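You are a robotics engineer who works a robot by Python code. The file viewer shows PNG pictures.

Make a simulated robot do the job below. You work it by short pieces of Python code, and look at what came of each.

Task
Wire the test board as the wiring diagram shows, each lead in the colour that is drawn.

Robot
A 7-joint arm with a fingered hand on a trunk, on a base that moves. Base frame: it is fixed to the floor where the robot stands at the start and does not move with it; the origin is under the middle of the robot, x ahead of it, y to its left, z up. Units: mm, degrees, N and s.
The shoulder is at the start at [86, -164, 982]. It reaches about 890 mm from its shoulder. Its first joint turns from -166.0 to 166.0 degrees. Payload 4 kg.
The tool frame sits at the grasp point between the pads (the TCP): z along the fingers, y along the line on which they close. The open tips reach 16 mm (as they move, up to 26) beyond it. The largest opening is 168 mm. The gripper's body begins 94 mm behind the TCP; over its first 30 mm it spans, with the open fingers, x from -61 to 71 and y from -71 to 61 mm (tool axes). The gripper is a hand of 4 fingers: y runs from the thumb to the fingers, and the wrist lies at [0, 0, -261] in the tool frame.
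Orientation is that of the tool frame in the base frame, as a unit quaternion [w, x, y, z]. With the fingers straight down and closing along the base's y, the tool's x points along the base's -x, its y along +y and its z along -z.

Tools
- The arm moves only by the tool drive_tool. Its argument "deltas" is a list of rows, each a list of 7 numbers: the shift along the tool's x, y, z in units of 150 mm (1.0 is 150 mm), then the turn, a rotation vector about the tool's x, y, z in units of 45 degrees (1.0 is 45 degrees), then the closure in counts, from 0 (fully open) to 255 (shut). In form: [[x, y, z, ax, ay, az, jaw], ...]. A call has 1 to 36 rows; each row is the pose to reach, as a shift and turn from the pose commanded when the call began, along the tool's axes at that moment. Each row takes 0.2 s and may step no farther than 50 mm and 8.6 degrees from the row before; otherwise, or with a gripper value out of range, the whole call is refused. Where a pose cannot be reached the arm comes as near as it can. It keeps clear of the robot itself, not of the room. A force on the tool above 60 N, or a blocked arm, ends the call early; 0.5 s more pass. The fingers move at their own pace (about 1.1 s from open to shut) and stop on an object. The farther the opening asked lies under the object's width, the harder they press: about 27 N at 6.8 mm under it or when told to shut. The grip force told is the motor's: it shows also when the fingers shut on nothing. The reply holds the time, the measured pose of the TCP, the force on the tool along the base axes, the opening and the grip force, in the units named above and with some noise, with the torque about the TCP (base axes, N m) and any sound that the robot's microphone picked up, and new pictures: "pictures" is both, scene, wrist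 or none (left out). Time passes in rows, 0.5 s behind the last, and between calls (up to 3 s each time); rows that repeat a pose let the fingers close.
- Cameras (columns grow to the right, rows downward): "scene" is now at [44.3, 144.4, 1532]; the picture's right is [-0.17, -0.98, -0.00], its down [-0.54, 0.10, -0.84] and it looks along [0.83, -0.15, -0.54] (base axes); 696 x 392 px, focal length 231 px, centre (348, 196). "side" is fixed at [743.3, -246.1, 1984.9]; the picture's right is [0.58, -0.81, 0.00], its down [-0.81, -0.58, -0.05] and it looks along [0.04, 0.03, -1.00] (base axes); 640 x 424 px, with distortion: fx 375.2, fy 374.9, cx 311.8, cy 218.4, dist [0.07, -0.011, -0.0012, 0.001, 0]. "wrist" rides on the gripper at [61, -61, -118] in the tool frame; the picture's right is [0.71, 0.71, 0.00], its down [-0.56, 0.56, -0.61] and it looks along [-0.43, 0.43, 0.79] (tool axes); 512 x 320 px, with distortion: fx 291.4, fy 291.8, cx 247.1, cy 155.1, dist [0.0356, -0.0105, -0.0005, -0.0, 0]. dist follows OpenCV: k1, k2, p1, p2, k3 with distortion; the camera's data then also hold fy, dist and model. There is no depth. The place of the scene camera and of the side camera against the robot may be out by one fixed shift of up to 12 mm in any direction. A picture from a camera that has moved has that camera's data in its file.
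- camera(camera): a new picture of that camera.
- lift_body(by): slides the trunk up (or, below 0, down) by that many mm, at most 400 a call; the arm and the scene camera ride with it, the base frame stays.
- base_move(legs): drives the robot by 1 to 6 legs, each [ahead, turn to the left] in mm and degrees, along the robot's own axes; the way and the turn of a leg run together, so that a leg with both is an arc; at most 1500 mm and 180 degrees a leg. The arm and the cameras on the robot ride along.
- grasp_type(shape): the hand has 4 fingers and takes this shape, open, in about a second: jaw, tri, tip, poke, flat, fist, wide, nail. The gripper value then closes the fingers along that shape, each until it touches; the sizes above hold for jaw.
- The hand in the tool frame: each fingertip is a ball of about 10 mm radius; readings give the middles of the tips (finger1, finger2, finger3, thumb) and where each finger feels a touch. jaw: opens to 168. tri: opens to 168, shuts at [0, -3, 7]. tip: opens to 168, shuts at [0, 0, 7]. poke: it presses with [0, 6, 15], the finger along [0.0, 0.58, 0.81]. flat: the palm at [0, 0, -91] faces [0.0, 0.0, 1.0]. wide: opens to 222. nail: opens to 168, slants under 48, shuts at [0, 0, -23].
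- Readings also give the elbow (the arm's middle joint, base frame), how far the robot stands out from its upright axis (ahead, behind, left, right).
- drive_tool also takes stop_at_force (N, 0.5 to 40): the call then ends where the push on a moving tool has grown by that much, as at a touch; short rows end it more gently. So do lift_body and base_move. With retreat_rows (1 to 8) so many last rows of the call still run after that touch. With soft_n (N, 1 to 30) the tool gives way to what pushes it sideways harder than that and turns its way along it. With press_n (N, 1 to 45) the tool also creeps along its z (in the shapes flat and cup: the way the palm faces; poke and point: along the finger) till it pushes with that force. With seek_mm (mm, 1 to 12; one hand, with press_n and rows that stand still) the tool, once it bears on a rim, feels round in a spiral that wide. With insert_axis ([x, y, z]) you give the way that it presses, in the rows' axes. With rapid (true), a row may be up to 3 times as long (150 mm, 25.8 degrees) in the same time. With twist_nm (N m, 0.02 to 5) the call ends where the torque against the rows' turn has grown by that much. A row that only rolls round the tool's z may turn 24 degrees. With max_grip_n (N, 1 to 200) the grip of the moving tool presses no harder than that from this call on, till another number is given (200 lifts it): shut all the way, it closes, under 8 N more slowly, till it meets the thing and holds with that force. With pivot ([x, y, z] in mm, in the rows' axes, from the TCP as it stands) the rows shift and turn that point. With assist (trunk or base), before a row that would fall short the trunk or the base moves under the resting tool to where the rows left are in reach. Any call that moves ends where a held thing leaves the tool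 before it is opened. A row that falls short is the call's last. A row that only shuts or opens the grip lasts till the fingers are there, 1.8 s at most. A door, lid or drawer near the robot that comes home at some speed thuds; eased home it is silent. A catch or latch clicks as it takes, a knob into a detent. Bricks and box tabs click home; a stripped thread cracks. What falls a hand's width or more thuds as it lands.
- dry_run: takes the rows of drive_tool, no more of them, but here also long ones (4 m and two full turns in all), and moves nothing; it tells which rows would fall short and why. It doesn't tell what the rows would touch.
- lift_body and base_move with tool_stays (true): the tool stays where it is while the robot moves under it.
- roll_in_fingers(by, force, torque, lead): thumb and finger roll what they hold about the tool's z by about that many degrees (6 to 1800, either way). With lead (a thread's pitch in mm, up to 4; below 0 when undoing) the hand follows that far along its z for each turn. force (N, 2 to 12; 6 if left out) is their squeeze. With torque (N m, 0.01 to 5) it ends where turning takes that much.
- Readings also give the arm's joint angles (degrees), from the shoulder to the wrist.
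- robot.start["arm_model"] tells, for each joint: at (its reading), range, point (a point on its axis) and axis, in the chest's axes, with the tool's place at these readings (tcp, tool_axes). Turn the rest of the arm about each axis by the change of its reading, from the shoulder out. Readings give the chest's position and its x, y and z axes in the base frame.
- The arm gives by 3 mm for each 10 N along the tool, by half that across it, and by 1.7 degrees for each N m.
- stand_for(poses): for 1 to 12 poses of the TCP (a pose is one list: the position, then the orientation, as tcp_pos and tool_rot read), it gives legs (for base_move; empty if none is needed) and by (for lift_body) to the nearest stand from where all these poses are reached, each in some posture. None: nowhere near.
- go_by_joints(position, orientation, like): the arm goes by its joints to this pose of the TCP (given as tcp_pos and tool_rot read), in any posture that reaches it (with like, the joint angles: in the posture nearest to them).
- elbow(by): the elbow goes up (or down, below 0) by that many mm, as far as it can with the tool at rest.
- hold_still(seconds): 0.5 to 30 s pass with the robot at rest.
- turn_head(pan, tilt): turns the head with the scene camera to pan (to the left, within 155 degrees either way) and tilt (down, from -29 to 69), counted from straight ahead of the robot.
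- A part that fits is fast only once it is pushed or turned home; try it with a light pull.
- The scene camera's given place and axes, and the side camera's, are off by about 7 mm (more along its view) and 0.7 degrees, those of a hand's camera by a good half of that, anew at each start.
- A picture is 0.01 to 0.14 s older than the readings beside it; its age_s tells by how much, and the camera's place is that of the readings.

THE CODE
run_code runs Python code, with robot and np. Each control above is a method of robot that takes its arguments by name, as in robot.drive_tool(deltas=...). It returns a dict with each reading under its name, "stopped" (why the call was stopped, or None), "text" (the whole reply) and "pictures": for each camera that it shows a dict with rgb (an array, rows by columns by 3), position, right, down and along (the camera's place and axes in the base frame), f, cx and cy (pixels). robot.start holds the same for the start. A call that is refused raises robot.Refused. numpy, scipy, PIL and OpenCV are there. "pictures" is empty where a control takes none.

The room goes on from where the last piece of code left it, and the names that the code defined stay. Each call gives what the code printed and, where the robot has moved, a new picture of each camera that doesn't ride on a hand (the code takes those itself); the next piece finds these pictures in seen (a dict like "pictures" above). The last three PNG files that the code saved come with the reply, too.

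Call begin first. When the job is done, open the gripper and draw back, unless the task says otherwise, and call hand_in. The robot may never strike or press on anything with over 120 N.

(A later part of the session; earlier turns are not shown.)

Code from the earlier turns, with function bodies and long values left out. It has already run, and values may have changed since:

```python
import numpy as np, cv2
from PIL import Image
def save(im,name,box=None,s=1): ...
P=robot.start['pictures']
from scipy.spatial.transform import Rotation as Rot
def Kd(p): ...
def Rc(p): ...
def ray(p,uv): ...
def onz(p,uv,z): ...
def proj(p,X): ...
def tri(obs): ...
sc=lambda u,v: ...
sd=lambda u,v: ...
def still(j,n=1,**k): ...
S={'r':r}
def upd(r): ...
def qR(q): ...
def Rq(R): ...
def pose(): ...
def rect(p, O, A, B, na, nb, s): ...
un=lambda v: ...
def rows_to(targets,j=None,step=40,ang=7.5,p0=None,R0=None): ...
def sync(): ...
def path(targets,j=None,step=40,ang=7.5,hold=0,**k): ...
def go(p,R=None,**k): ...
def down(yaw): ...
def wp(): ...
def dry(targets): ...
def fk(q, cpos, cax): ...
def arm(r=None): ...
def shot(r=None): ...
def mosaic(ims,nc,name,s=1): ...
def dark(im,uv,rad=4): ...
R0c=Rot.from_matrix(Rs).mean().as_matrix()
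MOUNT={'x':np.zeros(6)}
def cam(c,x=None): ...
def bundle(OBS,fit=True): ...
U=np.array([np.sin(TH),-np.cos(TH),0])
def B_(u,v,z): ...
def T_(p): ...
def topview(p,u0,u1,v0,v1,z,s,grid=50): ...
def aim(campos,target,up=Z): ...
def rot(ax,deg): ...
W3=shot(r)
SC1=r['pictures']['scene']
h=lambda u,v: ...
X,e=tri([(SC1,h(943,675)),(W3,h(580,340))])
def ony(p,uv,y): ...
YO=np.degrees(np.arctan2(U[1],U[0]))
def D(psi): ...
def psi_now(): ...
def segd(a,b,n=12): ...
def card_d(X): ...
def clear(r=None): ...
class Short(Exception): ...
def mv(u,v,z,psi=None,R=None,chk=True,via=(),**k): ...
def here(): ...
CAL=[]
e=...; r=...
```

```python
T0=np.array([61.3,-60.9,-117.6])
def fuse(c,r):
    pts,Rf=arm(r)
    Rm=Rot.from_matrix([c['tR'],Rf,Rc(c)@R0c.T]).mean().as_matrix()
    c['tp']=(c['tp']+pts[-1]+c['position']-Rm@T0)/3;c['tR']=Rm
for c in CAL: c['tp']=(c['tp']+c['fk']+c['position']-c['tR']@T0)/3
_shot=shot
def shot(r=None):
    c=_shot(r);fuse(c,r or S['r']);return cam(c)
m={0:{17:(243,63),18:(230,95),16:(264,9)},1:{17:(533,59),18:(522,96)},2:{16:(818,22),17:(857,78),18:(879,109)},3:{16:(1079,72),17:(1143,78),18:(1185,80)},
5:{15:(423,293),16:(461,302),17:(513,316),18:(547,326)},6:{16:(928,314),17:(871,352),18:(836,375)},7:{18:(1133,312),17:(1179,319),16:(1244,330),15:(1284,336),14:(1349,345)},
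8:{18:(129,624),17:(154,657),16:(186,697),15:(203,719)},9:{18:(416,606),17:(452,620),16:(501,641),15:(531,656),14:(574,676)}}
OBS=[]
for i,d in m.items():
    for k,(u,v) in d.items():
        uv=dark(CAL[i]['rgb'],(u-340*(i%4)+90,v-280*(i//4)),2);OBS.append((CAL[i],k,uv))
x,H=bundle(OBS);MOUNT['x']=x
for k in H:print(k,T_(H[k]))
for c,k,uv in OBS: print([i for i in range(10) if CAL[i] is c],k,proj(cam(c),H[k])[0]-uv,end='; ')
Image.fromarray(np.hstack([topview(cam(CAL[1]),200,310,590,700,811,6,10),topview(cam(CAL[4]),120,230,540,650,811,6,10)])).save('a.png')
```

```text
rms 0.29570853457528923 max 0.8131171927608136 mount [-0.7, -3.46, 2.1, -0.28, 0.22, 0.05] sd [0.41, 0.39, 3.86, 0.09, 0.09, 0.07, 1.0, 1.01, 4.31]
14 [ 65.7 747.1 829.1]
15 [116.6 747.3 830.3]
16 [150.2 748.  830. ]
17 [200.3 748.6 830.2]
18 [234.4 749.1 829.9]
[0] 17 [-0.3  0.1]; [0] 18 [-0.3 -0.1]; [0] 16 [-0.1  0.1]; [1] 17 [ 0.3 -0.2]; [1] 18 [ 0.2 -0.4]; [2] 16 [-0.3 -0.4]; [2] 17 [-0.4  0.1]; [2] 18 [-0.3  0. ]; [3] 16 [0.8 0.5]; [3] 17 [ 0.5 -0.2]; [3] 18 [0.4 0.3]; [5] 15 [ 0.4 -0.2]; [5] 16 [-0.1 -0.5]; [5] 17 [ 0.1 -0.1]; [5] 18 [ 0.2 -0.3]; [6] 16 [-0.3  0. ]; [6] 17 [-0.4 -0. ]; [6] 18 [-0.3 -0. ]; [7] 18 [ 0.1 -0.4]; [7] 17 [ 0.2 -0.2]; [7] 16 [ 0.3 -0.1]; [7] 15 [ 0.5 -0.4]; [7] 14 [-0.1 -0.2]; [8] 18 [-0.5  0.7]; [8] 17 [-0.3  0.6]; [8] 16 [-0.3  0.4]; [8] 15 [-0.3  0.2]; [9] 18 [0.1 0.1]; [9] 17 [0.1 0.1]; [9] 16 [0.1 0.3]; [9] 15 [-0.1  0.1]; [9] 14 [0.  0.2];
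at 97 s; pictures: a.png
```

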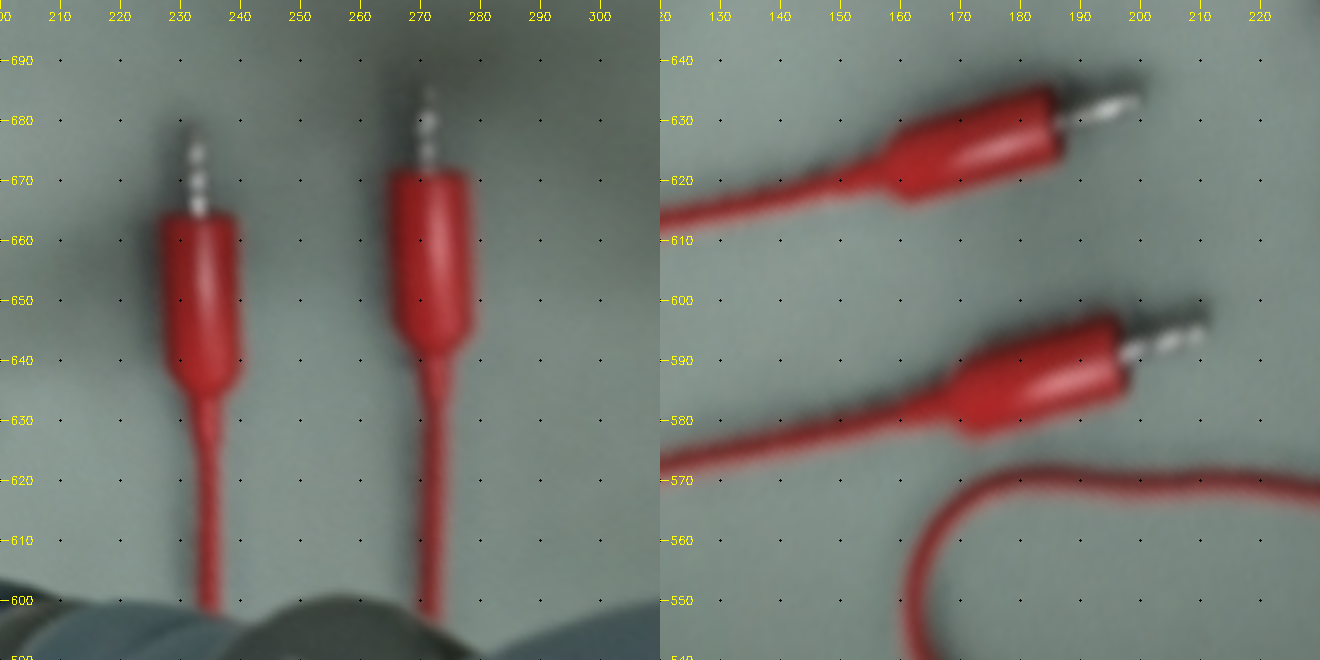

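```python
def redblob(c,X,rad=14):
    uv=proj(c,X)[0];return uv
def est(r=None):
    r=r or S['r'];return T_((np.array(r['tcp_pos'])+arm(r)[0][-1])/2)
# pin tips in mosaic coords
def mz(i,u,v): return (cam(CAL[i]),(u-340*(i%4)+90,v-280*(i//4)))
# body centroids by colour
def centroid(c,X):
    im=c['rgb'].astype(int);m=((im[...,0]-im[...,1])>55).astype(np.uint8)
    m=cv2.morphologyEx(m,cv2.MORPH_OPEN,cv2.getStructuringElement(cv2.MORPH_ELLIPSE,(9,9)))
    n,l,st,ce=cv2.connectedComponentsWithStats(m);uv=proj(c,X)[0]
    if n<2:return None
    d=np.linalg.norm(ce[1:]-uv,axis=1);i=d.argmin()
    return ce[1+i] if d[i]<12 else None
for X in [(233,650,808),(272,657,808),(172,620,808),(183,582,808)]:
    ob=[(cam(c),centroid(cam(c),B_(*X))) for c in CAL];ob=[o for o in ob if o[1] is not None]
    Y,e=tri(ob);print(T_(Y),e)
mv(170,680,960,190)
r=still(245,1);S['j']=245;upd(r);print(r['finger_gap'],r['fingertips'])
mv(135,668,860,185)
print(clear())
r=mv(135,668,805,185,step=4,stop_at_force=3);print(r['text']);print(est())
r=upd(robot.hold_still(seconds=1));print(r['mean force'],est(),r['fingertips'])
c=shot();save(c['rgb'],'a.png',None,2)
```

```text
[237.7 647.1 801.5] [0.2 0.4 0.7 0.6 0.8 0.7]
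[277.7 655.  801.1] [0.7 0.4 0.4 0.9 0.6 0.9 0.7]
[171.4 621.  805.5] [7.5 3.7 1.5 1.3 2.1 2.4]
[184.3 585.8 810.1] [5.2 4.6 2.3 2.3 2.6]
7.9 [[123.2, 0.0, -12.9], [-0.4, 9.8, 4.7], [-122.6, -0.5, -11.4], [0.4, -11.0, 5.4]]
{'j2': 77, 'up': 152, 'fore': 91, 'hand': 71}
  !! stopped stopped in row 13: the force on the tool changed by as much as was asked; the commanded pose now lies on the row's line, as far along as the tool got err 12.2 0.4 at [ 597.4 -325.6  817. ] F [-0.3, 0.7, 1.4]
time_s: 106.3
tcp_pos: [597.4, -325.6, 817.0]
tool_rot: [0.003, 0.778, 0.628, 0.001]
force: [-0.3, 0.7, 1.4]
wrist_torque: [0.04, 0.02, -0.01]
finger_gap: 7.3
grip_force: 0.0
shape: tip
fingertips: [[123.2, 0.0, -12.9], [0.2, 12.9, 6.3], [-124.2, 0.4, -13.2], [-0.1, -11.5, 7.0]]
touch: [-, -, -, [1.4, -12.7, 17.9]]
joint angles: [67.1, -24.9, 20.5, 140.5, 0.0, 18.9, -30.3]
elbow: [503.1, -238.8, 1339.4]
joints allow a turn about the tool's z of: [230.0, -150.0]
trunk travel left (down, up): [-588.0, 2.0]
robot x, y, heading: [288.0, -0.6, -0.1]
stands out: [377.0, 255.0, 267.0, 460.0]
chest position: [287.1, 0.5, 1104.0]
chest axes: [[1.0, -0.0041, 0.0], [0.0041, 1.0, 0.0001], [0.0, -0.0001, 1.0]]
head pan, tilt: [-24.9, 55.0]
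stopped in row 13: the force on the tool changed by as much as was asked; the commanded pose now lies on the row's line, as far along as the tool got
[132.2 667.2 817.1]
[0.08, -0.12, 1.18] [132.3 667.4 817.4] [[123.2, 0.0, -12.9], [0.2, 12.9, 6.3], [-124.2, 0.4, -13.2], [-0.1, -11.5, 7.0]]
at 107 s; pictures: scene, side, a.png
```

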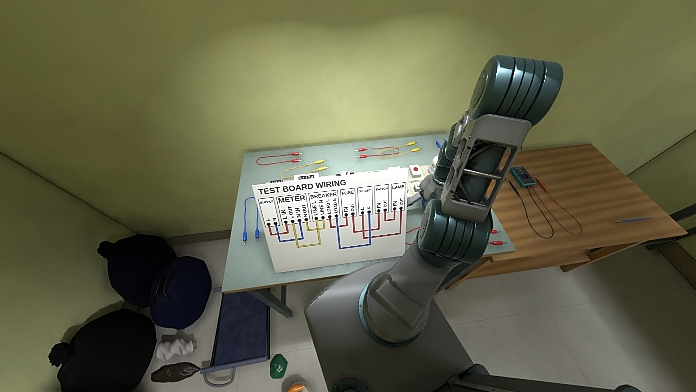

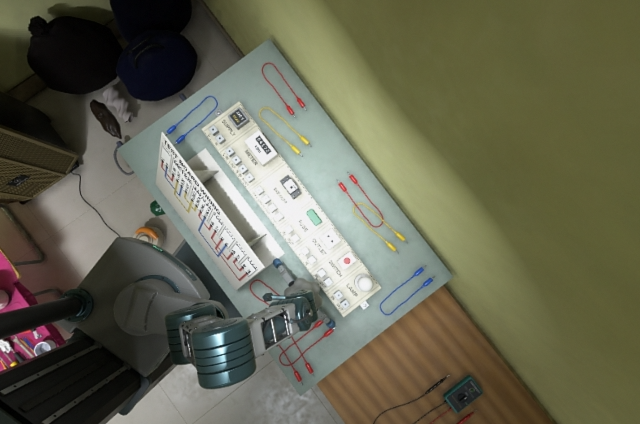

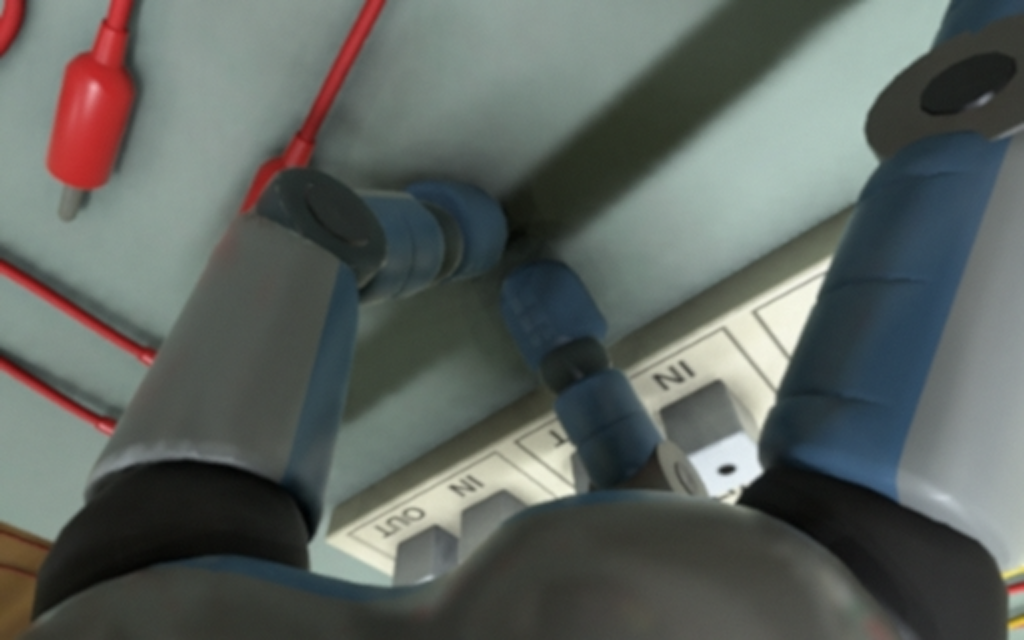

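```python
ZT=799.8;ZP=806
MOUNT['x'][2]=-2.2
for k in H:H[k]=H[k]+[0,0,4.3]
def path(targets,j=None,step=40,ang=7.5,hold=0,**k):
    rows,pb,Rb=rows_to(targets,j,step,ang)
    rows+= [rows[-1]]*hold
    assert len(rows)<=36,len(rows)
    r=upd(robot.drive_tool(deltas=rows,**k))
    if j is not None:S['j']=j
    S['cp'],S['cR']=pb,Rb
    p,R=pose();p=B_(*est())
    e=np.linalg.norm(p-pb);ea=np.degrees(np.linalg.norm(Rot.from_matrix(R.T@Rb).as_rotvec()))
    if r['stopped'] or 'press_n' in k or 'soft_n' in k:
        if r['stopped']: print('  stopped:',r['stopped'][:110],'| at',est(),'F',T_(r['force']))
        S['cp']=p-S['off']
        if ea>1.5: S['cR']=R
    elif e>5 or ea>1.5:
        print('  !! err',round(e,1),round(ea,1),'at',est(),'F',T_(r['force']))
    return r
S['off']=np.zeros(3)
def resync():
    # free air only: let the book-kept command agree with the measured pose
    S['cp']=B_(*est());S['cR']=Rot.from_matrix([pose()[1],arm()[1]]).mean().as_matrix()
def grip(j,n=1,**k):
    r=upd(robot.drive_tool(deltas=[[0,0,0,0,0,0,int(j)]]*n,**k));S['j']=int(j);return r
def rel(du=0,dv=0,dz=0,**k):
    return mv(*(here()+[du,dv,dz]),chk=False,**k)
rel(dz=40);resync()
grip(208)
r=mv(170,617,860,193,hold=1,pictures='wrist');c=shot(r);print(est(),r['finger_gap'],r['fingertips'])
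save(c['rgb'],'a.png',None,2)
Image.fromarray(topview(c,120,240,550,660,ZP,6,10)).save('b.png')
```

```text
[169.  612.9 861.4] 31.5 [[123.2, 0.0, -12.9], [0.4, 25.1, 6.7], [-124.2, 0.4, -13.2], [-0.9, -24.7, 6.7]]
at 110 s; pictures: scene, side, a.png, b.png
```

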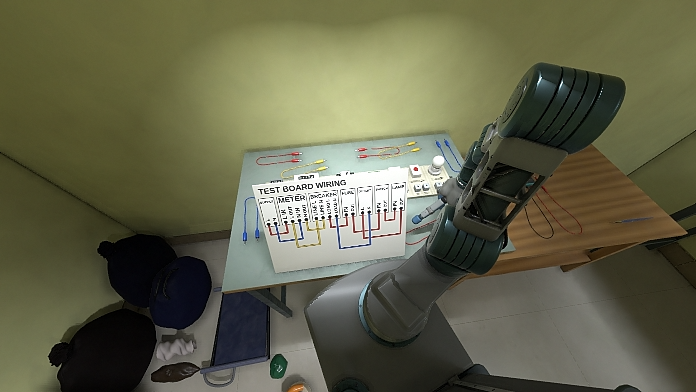

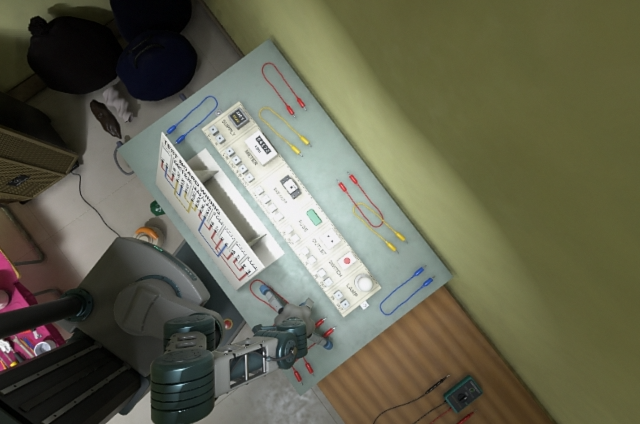

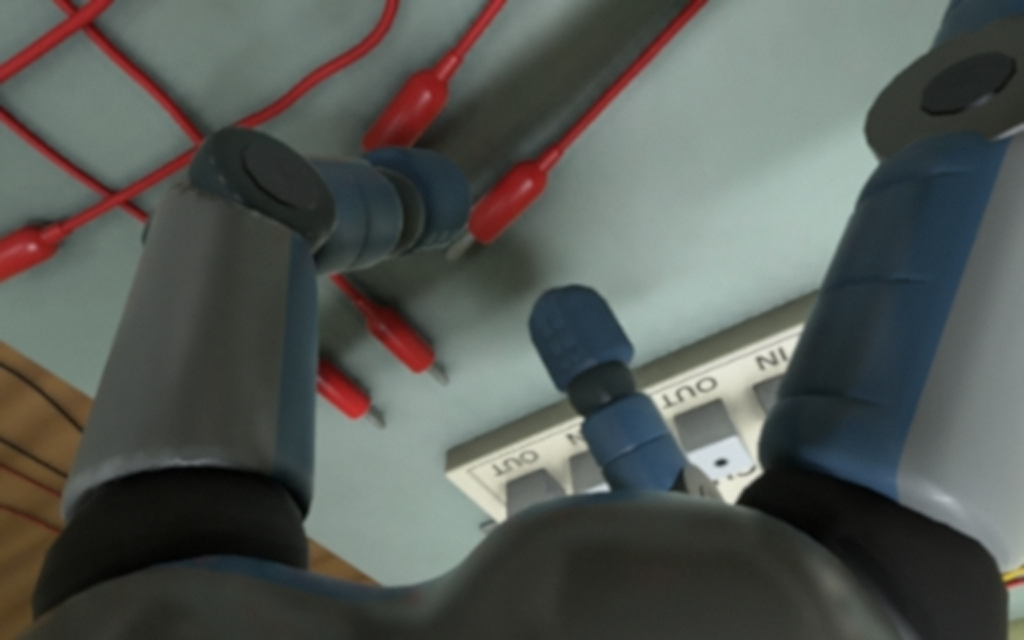

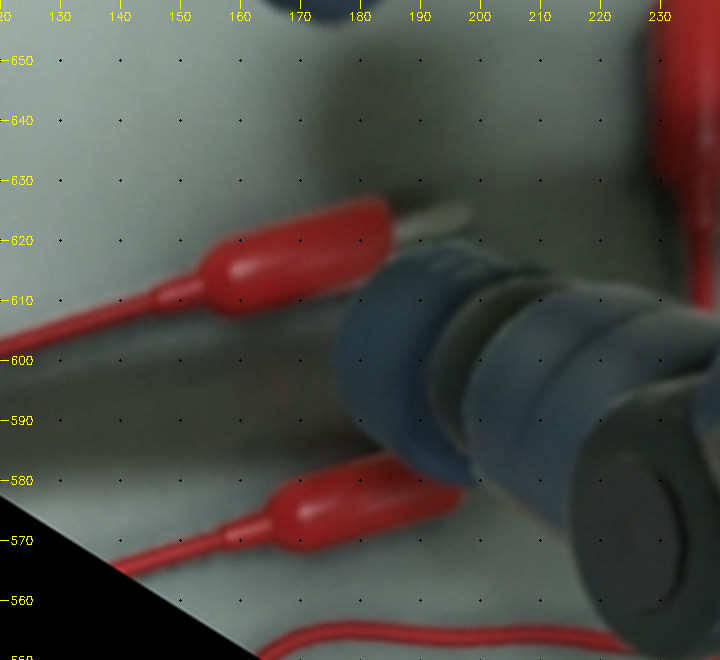

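```python
def goto(u,v,z,psi=None,R=None,tol=0.8,n=2,**k):
    r=mv(u,v,z,psi,R,**k)
    t=np.array([u,v,z],float)
    for i in range(n):
        e=t-est()
        if np.abs(e).max()<=tol: break
        S['cp']=B_(*est())
        r=mv(u,v,z,chk=False,pictures=k.get('pictures','none'))
    return r
def status(r=None):
    r=r or S['r']
    print('at',est(r),'gap',r['finger_gap'],'grip',r['grip_force'],'F',T_(r.get('mean force',r['force'])),'tips',r['fingertips'][1],r['fingertips'][3],'touch',r.get('touch'),r.get('sound',''))
goto(166.5,616.5,835,194);status()
r=mv(166.5,616.5,817,194,step=4,stop_at_force=2.5,pictures='wrist');status();c1=shot(r)
r=grip(255,2,max_grip_n=8,pictures='wrist');status();c2=shot(r)
r=rel(dz=8,step=4);status()
r=rel(dz=35,step=8,pictures='wrist');status();c3=shot(r)
mosaic([c['rgb'][30:230,150:370] for c in (c1,c2,c3)],3,'a.png',2)
```

```text
at [166.8 616.4 835.1] gap 31.5 grip 0.1 F [ 0.1 -0.7  0. ] tips [0.4, 25.1, 6.7] [-0.9, -24.7, 6.7] touch None 
  stopped: stopped in row 5: the force on the tool changed by as much as was asked; the commanded pose now lies on the ro | at [166.2 617.5 818.1] F [ 0.3 -0.4  1.3]
at [166.2 617.5 818.1] gap 31.6 grip 0.1 F [ 0.3 -0.4  1.3] tips [-0.4, 25.3, 5.9] [0.0, -24.8, 5.7] touch [None, None, None, [-4.3, -24.5, 18.4]] 
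at [166.3 617.1 818.2] gap 13.0 grip 0.0 F [ 0.1 -0.3  1.2] tips [0.7, 17.7, 5.9] [0.0, -14.0, 7.5] touch [None, None, None, [-3.0, -14.1, 17.0]] 
at [165.6 617.5 825.7] gap 8.7 grip 5.2 F [-0.1  0.5 -0.3] tips [0.1, 14.2, 6.2] [0.1, -11.2, 6.2] touch [None, [-0.3, 6.1, 7.7], None, [-0.6, -3.4, 9.9]] 
at [166.6 618.8 860.4] gap 9.0 grip 4.8 F [ 0.5 -0.2 -0.9] tips [0.1, 14.2, 6.2] [0.1, -11.2, 6.2] touch [None, [0.3, 7.6, 9.0], None, [0.2, -3.1, 8.5]]
at 116 s; pictures: scene, side, a.png
```

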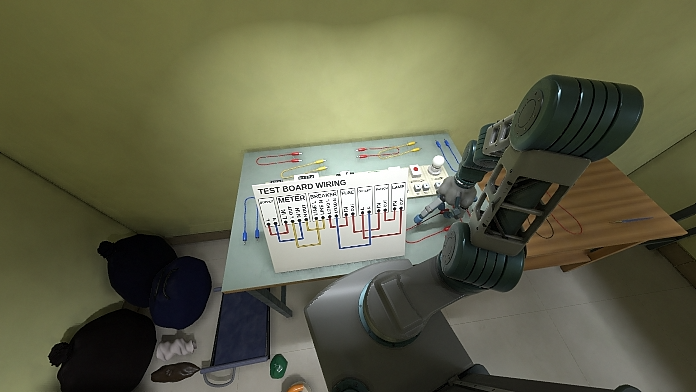

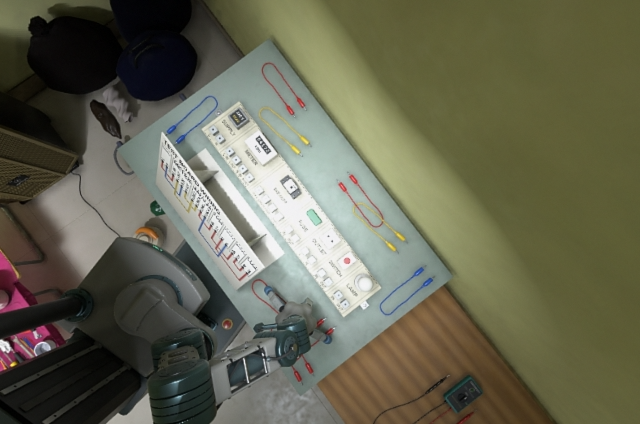

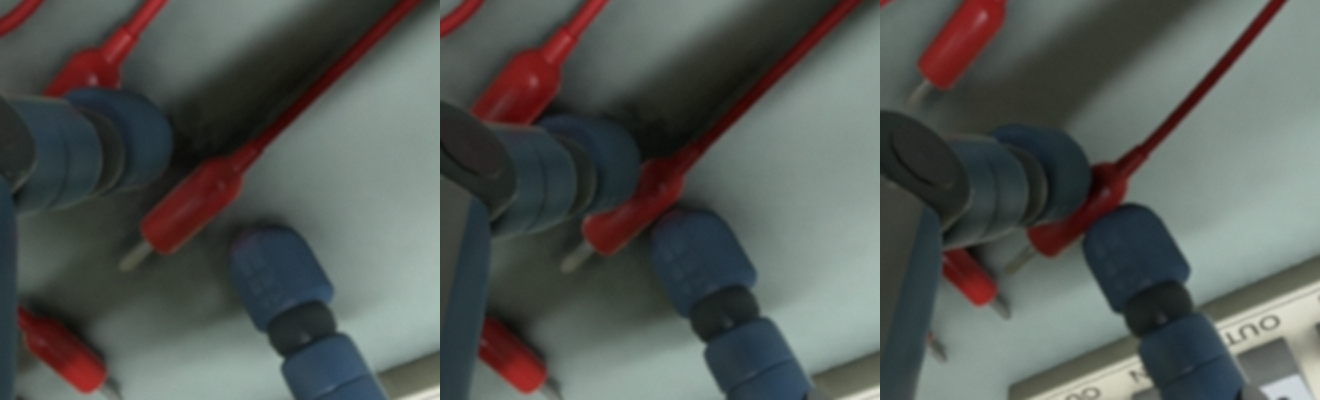

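```python
def toolcam(c):
    p=dict(c);x=MOUNT['x'];R=R0c@Rot.from_rotvec(np.radians(x[3:6])).as_matrix()
    p['position']=T0+x[:3];p['right'],p['down'],p['along']=R.T;return p
TC=toolcam(c3)
print(ony(TC,(212.5,167.5),2),ony(TC,(271,114),2))
print(proj(TC,[[0,2,10],[0,2,25],[0,2,43],[0,2,-5],[-33,2,10],[33,2,10]]))
r=rel(dz=60,dv=-20,step=10,pictures='both');status();c4=shot(r)
r2=upd(robot.turn_head(pan=-50,tilt=55));sc_=r2['pictures']['scene'];uv=proj(sc_,r['tcp_pos'])[0].astype(int)
save(sc_['rgb'],'b.png',(uv[0]-90,uv[1]-50,uv[0]+70,uv[1]+70),5)
save(c4['rgb'],'a.png',None,2)
```

```text
[-34.1   2.   12.7] [13.4  2.  17.9]
[[253.5 136.8]
 [253.  122.1]
 [252.4 106.8]
 [254.1 153.9]
 [213.3 169.5]
 [301.8  97.4]]
at [168.2 599.6 920.5] gap 9.0 grip 4.9 F [-0.1  0.3  0.7] tips [0.1, 14.2, 6.2] [0.1, -11.2, 6.2] touch [None, [-1.1, 7.2, 8.3], None, [0.0, -2.9, 9.9]]
at 119 s; pictures: scene, side, b.png, a.png
```

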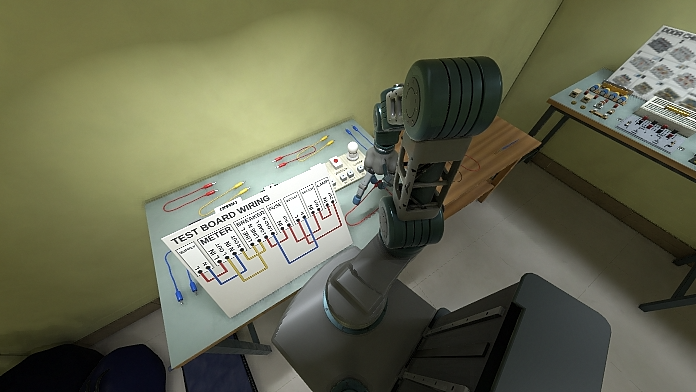

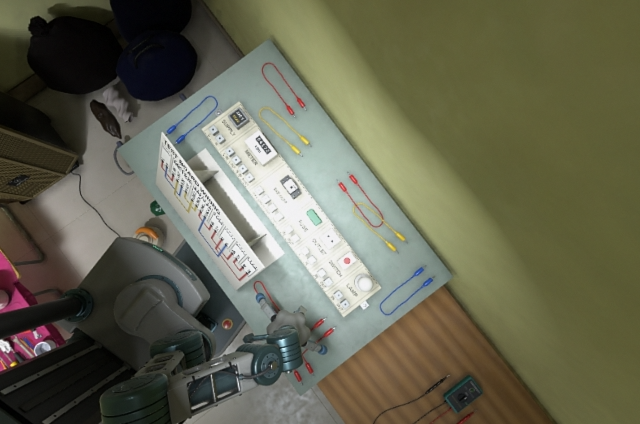

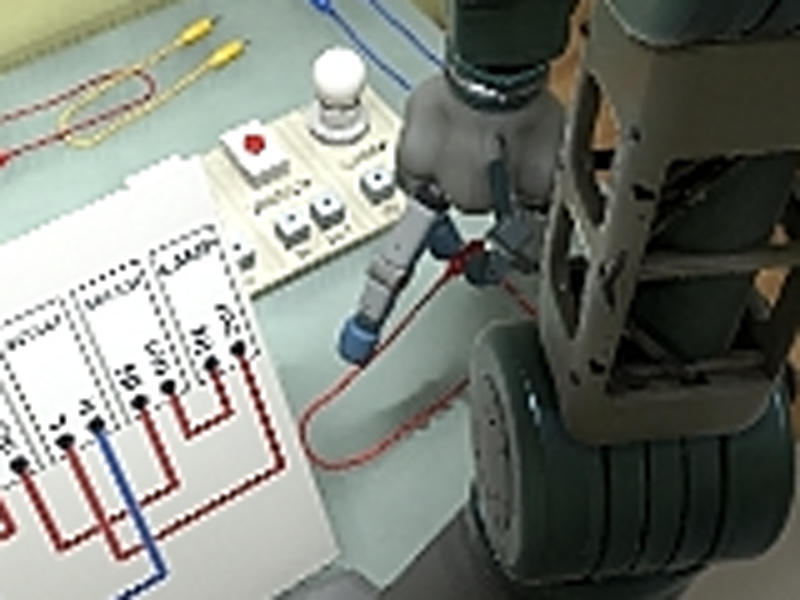

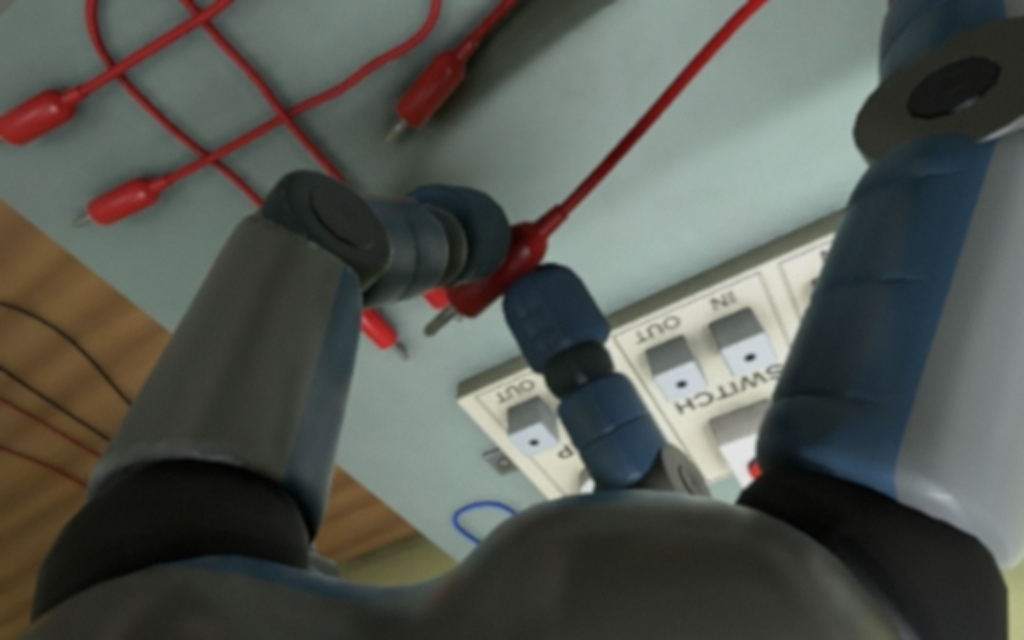

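```python
CAL=[cam(c) for c in CAL]
g=lambda i:cv2.cvtColor(i,cv2.COLOR_RGB2GRAY).astype(float)
def hp(a): return a-cv2.GaussianBlur(a,(0,0),8)
def sweep(views,box,zs,s=3):
    out=[]
    for z in zs:
        ims=[hp(g(topview(c,*box,z,s,0))) for c in views];ims=[(a-a.mean())/a.std() for a in ims]
        out.append(np.mean([(ims[i]*ims[j]).mean() for i in range(len(ims)) for j in range(i)]))
    return zs[int(np.argmax(out))],max(out)
print('board',sweep([CAL[i] for i in (1,2,3,6,7,8,9)],(195,245,778,797),np.arange(800,830,.5)))
print('switch top',sweep([CAL[i] for i in (6,7,8,9)],(115,150,815,850),np.arange(815,860,.5)))
print('outlet top',sweep([CAL[i] for i in (7,8,9)],(25,70,815,850),np.arange(815,860,.5)))
Image.fromarray(np.vstack([topview(CAL[3],130,300,700,800,812,4,10),topview(CAL[7],130,300,700,800,812,4,10)])).save('a.png')
Image.fromarray(np.vstack([topview(CAL[3],130,300,700,800,834,4,10),topview(CAL[9],-40,130,720,880,834,4,10)])).save('b.png')
```

```text
board (np.float64(812.5), np.float64(0.8903008607326486))
switch top (np.float64(835.5), np.float64(0.8547819033980754))
outlet top (np.float64(836.5), np.float64(0.8279256258829472))
at 119 s; pictures: a.png, b.png
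```

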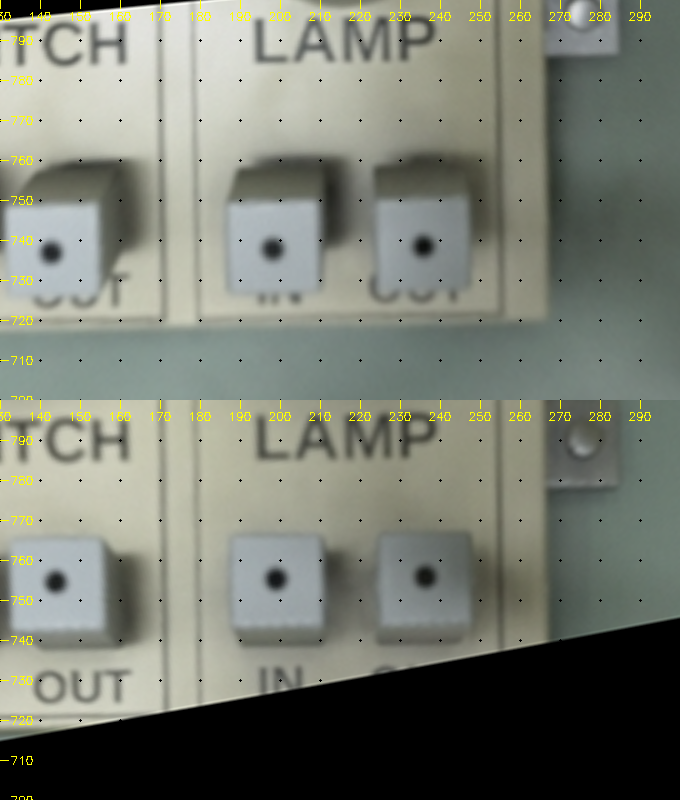

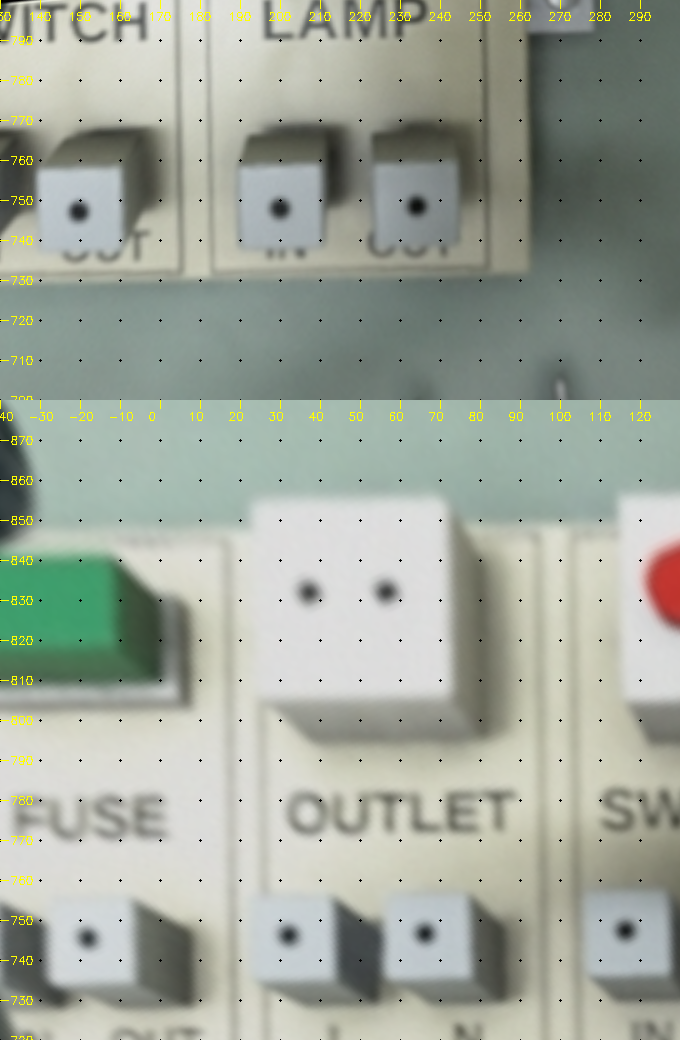

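```python
mv(172,670,870,270,step=15,ang=6)
r=goto(172,676,821,270,step=10,pictures='wrist');status();c1=shot(r)
r=upd(robot.hold_still(seconds=1));F0=T_(r['mean force']);print(F0)
cs=[c1]
for i in range(9):
    r=rel(dv=1.5,hold=3,pictures='wrist');F=T_(r['mean force'])-F0
    print(est(),F,r['fingertips'][1],r['fingertips'][3],r.get('touch'))
    if F[1]<-1.5:break
cs.append(shot(r))
mosaic([c['rgb'][30:230,150:370] for c in cs],2,'a.png',3)
```

```text
at [171.4 675.5 821.7] gap 9.0 grip 5.1 F [ 0.9  0.2 -0.4] tips [0.1, 14.2, 6.2] [0.1, -11.2, 6.2] touch [None, [-0.1, 7.4, 9.0], None, [-0.2, -4.2, 8.6]] 
[0.2 0.2 0. ]
[171.1 676.8 820.6] [0.1 0.4 0.1] [0.1, 14.2, 6.2] [0.1, -11.2, 6.2] [None, [-0.8, 7.2, 9.0], None, [-0.3, -3.7, 8.8]]
[170.9 677.5 821. ] [ 0.1 -0.3 -0. ] [0.1, 14.2, 6.2] [0.1, -11.2, 6.2] [None, [0.1, 7.0, 9.6], None, [0.0, -3.5, 9.0]]
[170.6 679.4 821.9] [-0.5 -0.3 -0. ] [0.1, 14.2, 6.2] [0.1, -11.2, 6.2] [None, [-0.4, 6.7, 8.5], None, [0.0, -4.4, 8.5]]
[171.1 681.5 821.6] [-0.2 -0.2 -0.4] [0.1, 14.2, 6.2] [0.1, -11.2, 6.2] [None, [-0.7, 7.0, 9.2], None, [0.2, -3.9, 8.7]]
[170.9 682.9 821.5] [ 0.1 -0.  -0.1] [0.1, 14.2, 6.2] [0.1, -11.2, 6.2] [None, [-0.1, 7.2, 8.6], None, [-0.2, -4.3, 9.0]]
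[170.2 684.6 821.6] [-0.3 -1.1  0. ] [0.1, 14.2, 6.2] [0.1, -11.2, 6.2] [None, [-0.3, 7.0, 9.4], None, [-0.9, -3.9, 8.6]]
[169.7 684.9 821.4] [-0.6 -3.1  0.2] [0.1, 14.2, 6.2] [0.1, -11.2, 6.2] [None, [-0.7, 7.5, 9.4], None, [-0.7, -4.0, 8.9]]
at 132 s; pictures: scene, side, a.png
```

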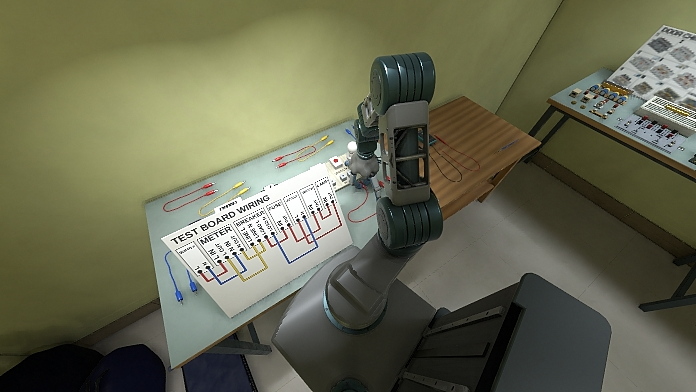

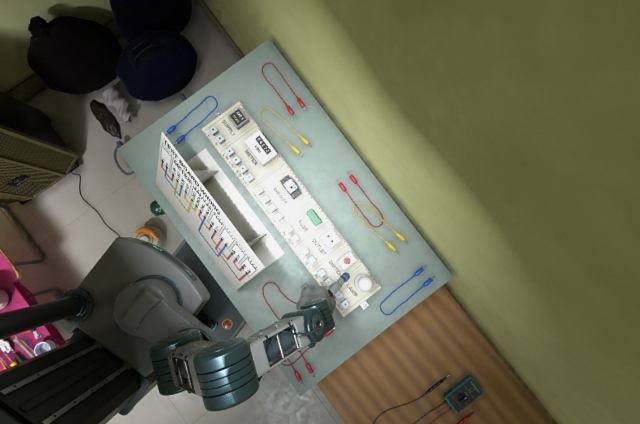

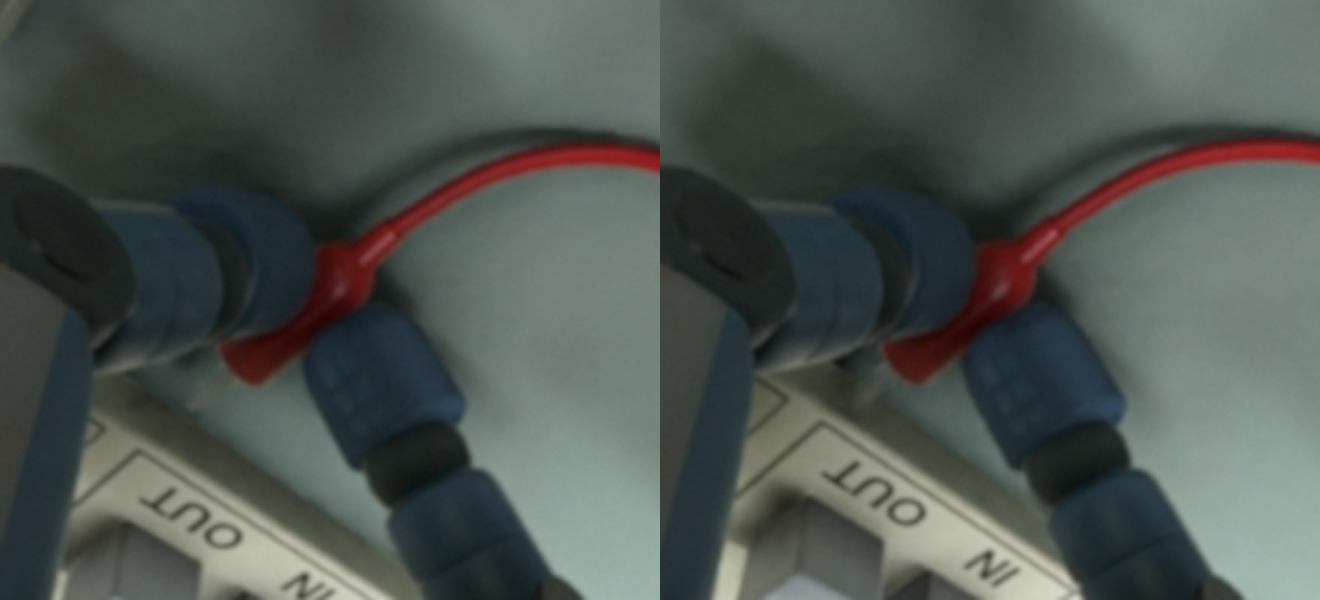

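```python
p0=here().copy();L=34.7;t0=np.radians(6.6);cs=[]
for th in [13,20,28,36]:
    t=np.radians(th)
    r=mv(*(p0+[0,L*(np.cos(t0)-np.cos(t)),L*(np.sin(t)-np.sin(t0))]),chk=False,step=2,hold=3,pictures='wrist');F=T_(r['mean force'])-F0
    print(th,est(),F,r['finger_gap'],r.get('touch'));cs.append(shot(r))
    if F[1]>-0.6 or F[1]<-8:break
mosaic([c['rgb'][50:210,170:330] for c in cs],4,'a.png',2.2)
```

```text
13 [169.7 686.5 825.7] [-0.5 -2.6  0.4] 8.2 [None, [-0.1, 6.9, 9.5], None, [0.9, -3.2, 8.6]]
20 [171.7 687.3 830.3] [-0.4 -2.1  0.7] 8.1 [None, [-0.1, 6.2, 9.3], None, [0.9, -2.6, 9.0]]
28 [169.4 690.4 833.8] [-0.2 -1.2 -0.4] 8.0 [None, [0.9, 5.6, 8.8], None, [1.1, -3.1, 8.6]]
  stopped: stopped in row 4: the held thing left the tool; the commanded pose is now the measured one | at [169.6 691.9 837.6] F [ 0.3 -0.9  0.2]
Traceback (most recent call last):
  File "code21", line 5, in <module>
    r=mv(*(p0+[0,L*(np.cos(t0)-np.cos(t)),L*(np.sin(t)-np.sin(t0))]),chk=False,step=2,hold=3,pictures='wrist');F=T_(r['mean force'])-F0
  File "code13", line 22, in mv
    if r['stopped'] and 'stop_at_force' not in k: raise Short(r['stopped'])
                                                  ^^^^^^^^^^^^^^^^^^^^^^^^^
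Short: stopped in row 4: the held thing left the tool; the commanded pose is now the measured one
at 137 s; pictures: scene, side
```

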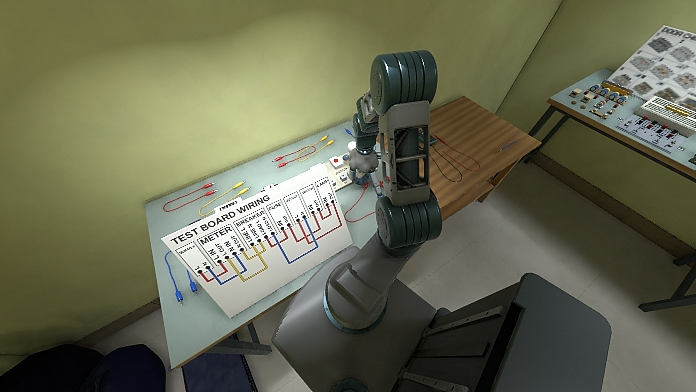

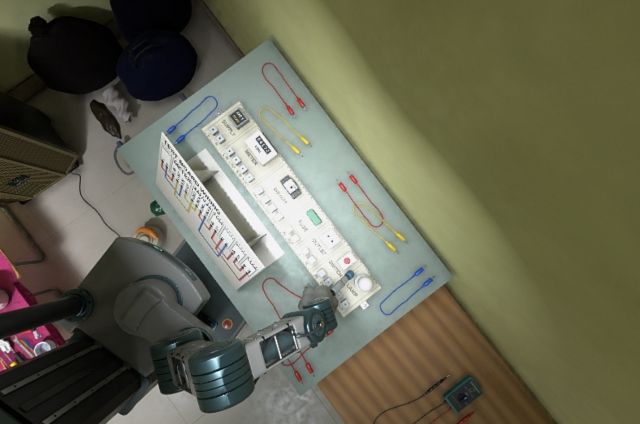

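```python
cs.append(shot());status()
mosaic([c['rgb'][50:210,170:330] for c in cs],4,'a.png',2.2)
```

```text
at [169.6 691.9 837.6] gap 0.0 grip 3.4 F [ 0.3 -0.9  0.2] tips [-0.3, 9.4, 6.8] [-0.3, -6.9, 7.0] touch None
at 137 s; pictures: a.png
```

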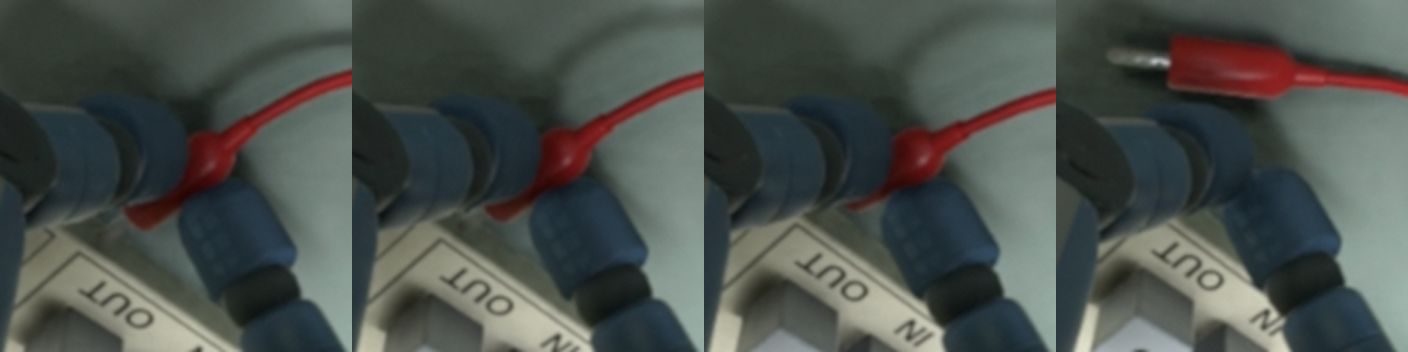

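```python
resync();rel(dz=35,dv=-12);grip(205,max_grip_n=8)
# plug model: s along the axis from the pin tip backwards
PROF=[(15,5.9),(22,6),(30,6),(38.5,6),(41,5.3),(43,4),(44.5,2.3),(52,2.2)]
def colormask(im,col):
    f=im.astype(np.float32)+6;R,G,Bc=f[...,0],f[...,1],f[...,2];s=R+G+Bc
    if col=='red': m=((R-G)/s-0.10)/0.22
    elif col=='yellow': m=(np.minimum(R,G+25)-Bc)/s;m=(m-0.08)/0.17
    else: m=((Bc-G)/s-0.08)/0.14
    return np.clip(m,0,1)
def plugpts(tip,a):
    a=un(a);b=un(np.cross(a,[0.3,0.5,0.81]));c=np.cross(a,b);t=np.linspace(0,2*np.pi,20,endpoint=False)
    return [tip-a*s+r*(np.outer(np.cos(t),b)+np.outer(np.sin(t),c)) for s,r in PROF]
def render(p,tip,a,box,ss=4):
    x0,y0,x1,y1=box;im=np.zeros(((y1-y0)*ss,(x1-x0)*ss),np.uint8)
    rings=plugpts(tip,a);uv=proj(p,np.vstack(rings)).reshape(len(rings),-1,2)
    uv=((uv-[x0,y0]+.5)*ss-.5)*16
    for sl in (slice(0,7),slice(6,8)):
        cv2.fillConvexPoly(im,cv2.convexHull(uv[sl].reshape(-1,2).astype(np.int32)),255,cv2.LINE_AA,4)
    return cv2.GaussianBlur(cv2.resize(im,(x1-x0,y1-y0),interpolation=cv2.INTER_AREA).astype(np.float32)/255,(0,0),1.0)
def fingermask(im):
    f=cv2.GaussianBlur(im,(0,0),1).astype(np.float32)+4;s=f.sum(2)
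    return ((f[...,2]-f[...,0])/s>0.10)&(s<380)
def hdg(h,pitch=0):
    h,pitch=np.radians(h),np.radians(pitch);return B_(np.cos(h)*np.cos(pitch),np.sin(h)*np.cos(pitch),-np.sin(pitch))
from scipy.optimize import minimize
def fitflat(c,col,u,v,h,z=ZP,pitch=0):
    # u,v: body middle (30 mm behind tip), h: heading of the pin
    uv=proj(c,B_(u,v,z))[0].astype(int);box=(max(0,uv[0]-60),max(0,uv[1]-60),min(512,uv[0]+60),min(320,uv[1]+60))
    M=colormask(c['rgb'],col)[box[1]:box[3],box[0]:box[2]]
    def f(x):
        a=hdg(x[2],pitch);m=render(c,B_(x[0],x[1],z)+30*a,a,box)
        w=cv2.GaussianBlur(m,(0,0),2.5)
        return -((2*M-1)*m).sum()/100
    best=min([minimize(f,[u,v,h+dh],method='Nelder-Mead',options=dict(initial_simplex=np.array([u,v,h+dh])+np.vstack([np.zeros(3),np.diag([4,4,10])]),xatol=.1,fatol=.002)) for dh in (-12,12)],key=lambda s:s.fun)
    x=best.x;a=hdg(x[2],pitch);m=render(c,B_(x[0],x[1],z)+30*a,a,box)
    return x,float((M*m).sum()/m.sum())
def overlay(c,tip,a,s=4,half=50,p=None):
    p=p or c;uv=proj(p,tip-25*un(a))[0].astype(int);x0=int(np.clip(uv[0]-half,0,512-2*half));y0=int(np.clip(uv[1]-half,0,320-2*half))
    im=cv2.resize(c['rgb'][y0:y0+2*half,x0:x0+2*half],None,fx=s,fy=s,interpolation=cv2.INTER_CUBIC)
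    im=(255*(im/255.)**0.7).astype(np.uint8)
    tf=lambda X:((proj(p,X)-[x0,y0]+.5)*s-.5).astype(np.int32)
    rings=plugpts(tip,a);cv2.polylines(im,[cv2.convexHull(tf(np.vstack(rings[:7])))],True,(0,255,0),1)
    for k in (0,52): cv2.circle(im,tuple(map(int,tf(tip-k*un(a))[0])),3,(0,255,255),1)
    return im
r=mv(165,665,880,240,pictures='wrist');c=shot(r)
Image.fromarray(np.hstack([topview(c,100,240,590,730,ZP,4,10),topview(seen['side'],-20,370,460,850,ZP,560/390,50)[:560]]) if False else topview(c,100,240,590,730,ZP,4,10)).save('a.png')
save(c['rgb'],'b.png',None,1.5)
```

```text
at 140 s; pictures: scene, side, a.png, b.png
```

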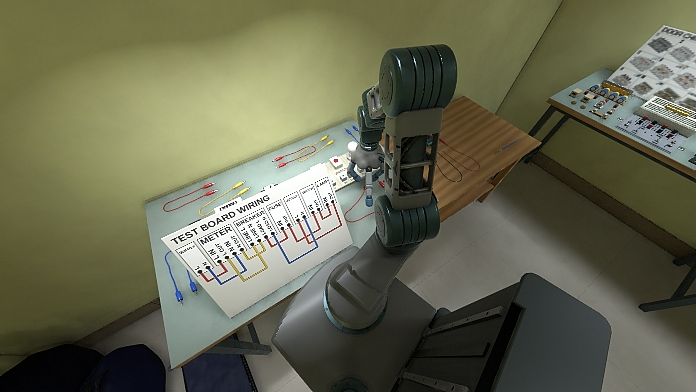

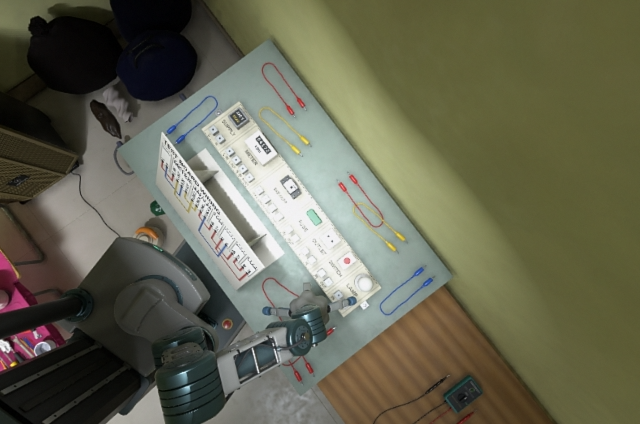

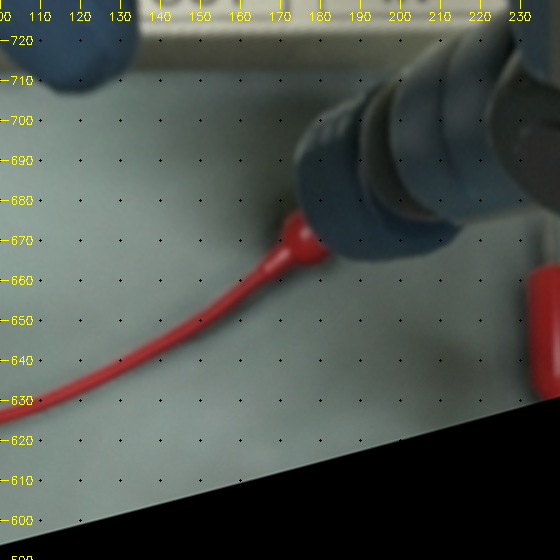

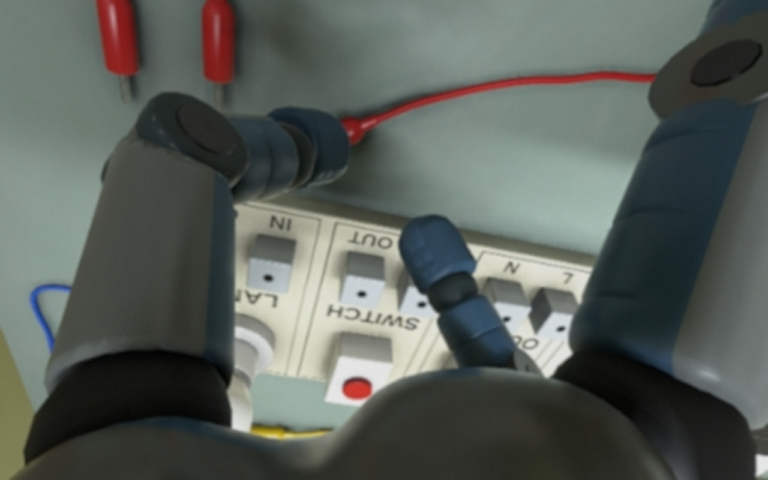

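```python
mv(185,665,930,240)
mv(190,665,930,35)
def look(col,u,v,h,psi=None,z=855,j=185,name='a.png',pitch=0,zz=ZP):
    psi=h if psi is None else psi
    r=mv(u,v,z,psi,j=j,hold=2,step=20,pictures='wrist');c=shot(r)
    x,q=fitflat(c,col,u,v,h,zz,pitch);a=hdg(x[2],pitch)
    print('plug',x,'q',round(q,2),clear())
    Image.fromarray(np.hstack([overlay(c,B_(x[0],x[1],zz)+30*a,a,3.2),cv2.resize(c['rgb'],(512,320))])).save(name)
    return x
x=look('red',185,676,35,z=865)
```

```text
Traceback (most recent call last):
  File "code24", line 3, in <module>
    mv(190,665,930,35)
    ~~^^^^^^^^^^^^^^^^
  File "code13", line 20, in mv
    if not t.startswith('every row'): raise Short(t)
                                      ^^^^^^^^^^^^^^
Short: would fall short: row 2 (row 2: joint 7 at its end (1 is at the shoulder); short by 2.0 mm and 61.0 degrees; another posture of the arm reaches the last pose; with assist the robot looks for a place from which the rows are in reach)
fingertips at the last pose, as now bent (base frame): [[616.0, -498.0, 943.0], [554.0, -387.0, 923.0], [541.0, -261.0, 942.0], [603.0, -372.0, 923.0]]
at 141 s; pictures: scene, side
```

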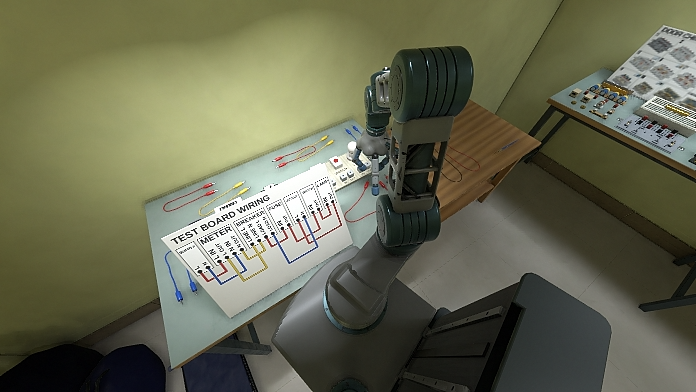

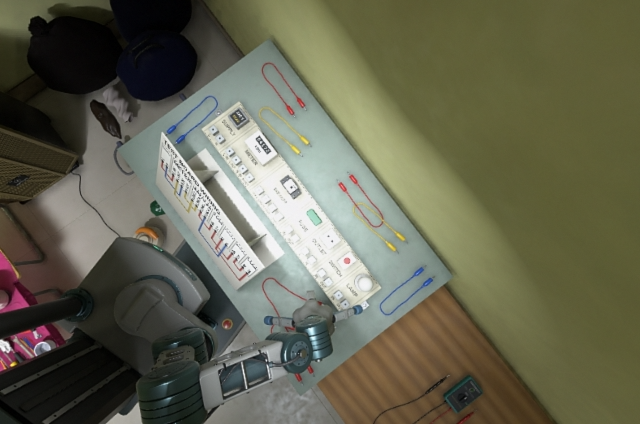

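```python
mv(190,665,930,140);mv(190,665,930,35)
def look(col,u,v,h,psi=None,z=855,j=185,name='a.png',pitch=0,zz=ZP):
    psi=h if psi is None else psi
    r=mv(u,v,z,psi,j=j,hold=2,step=20,pictures='wrist');c=shot(r);S['c']=c
    x,q=fitflat(c,col,u,v,h,zz,pitch);a=hdg(x[2],pitch)
    print('plug',x,'q',round(q,2),clear())
    Image.fromarray(np.hstack([overlay(c,B_(x[0],x[1],zz)+30*a,a,3.2),cv2.resize(c['rgb'],(512,320))])).save(name)
    return x
x=look('red',185,676,35,z=865)
```

```text
plug [182.4 679.6  38.2] q 0.87 {'j2': 64, 'up': 140, 'fore': 138, 'hand': 122}
at 149 s; pictures: scene, side, a.png
```

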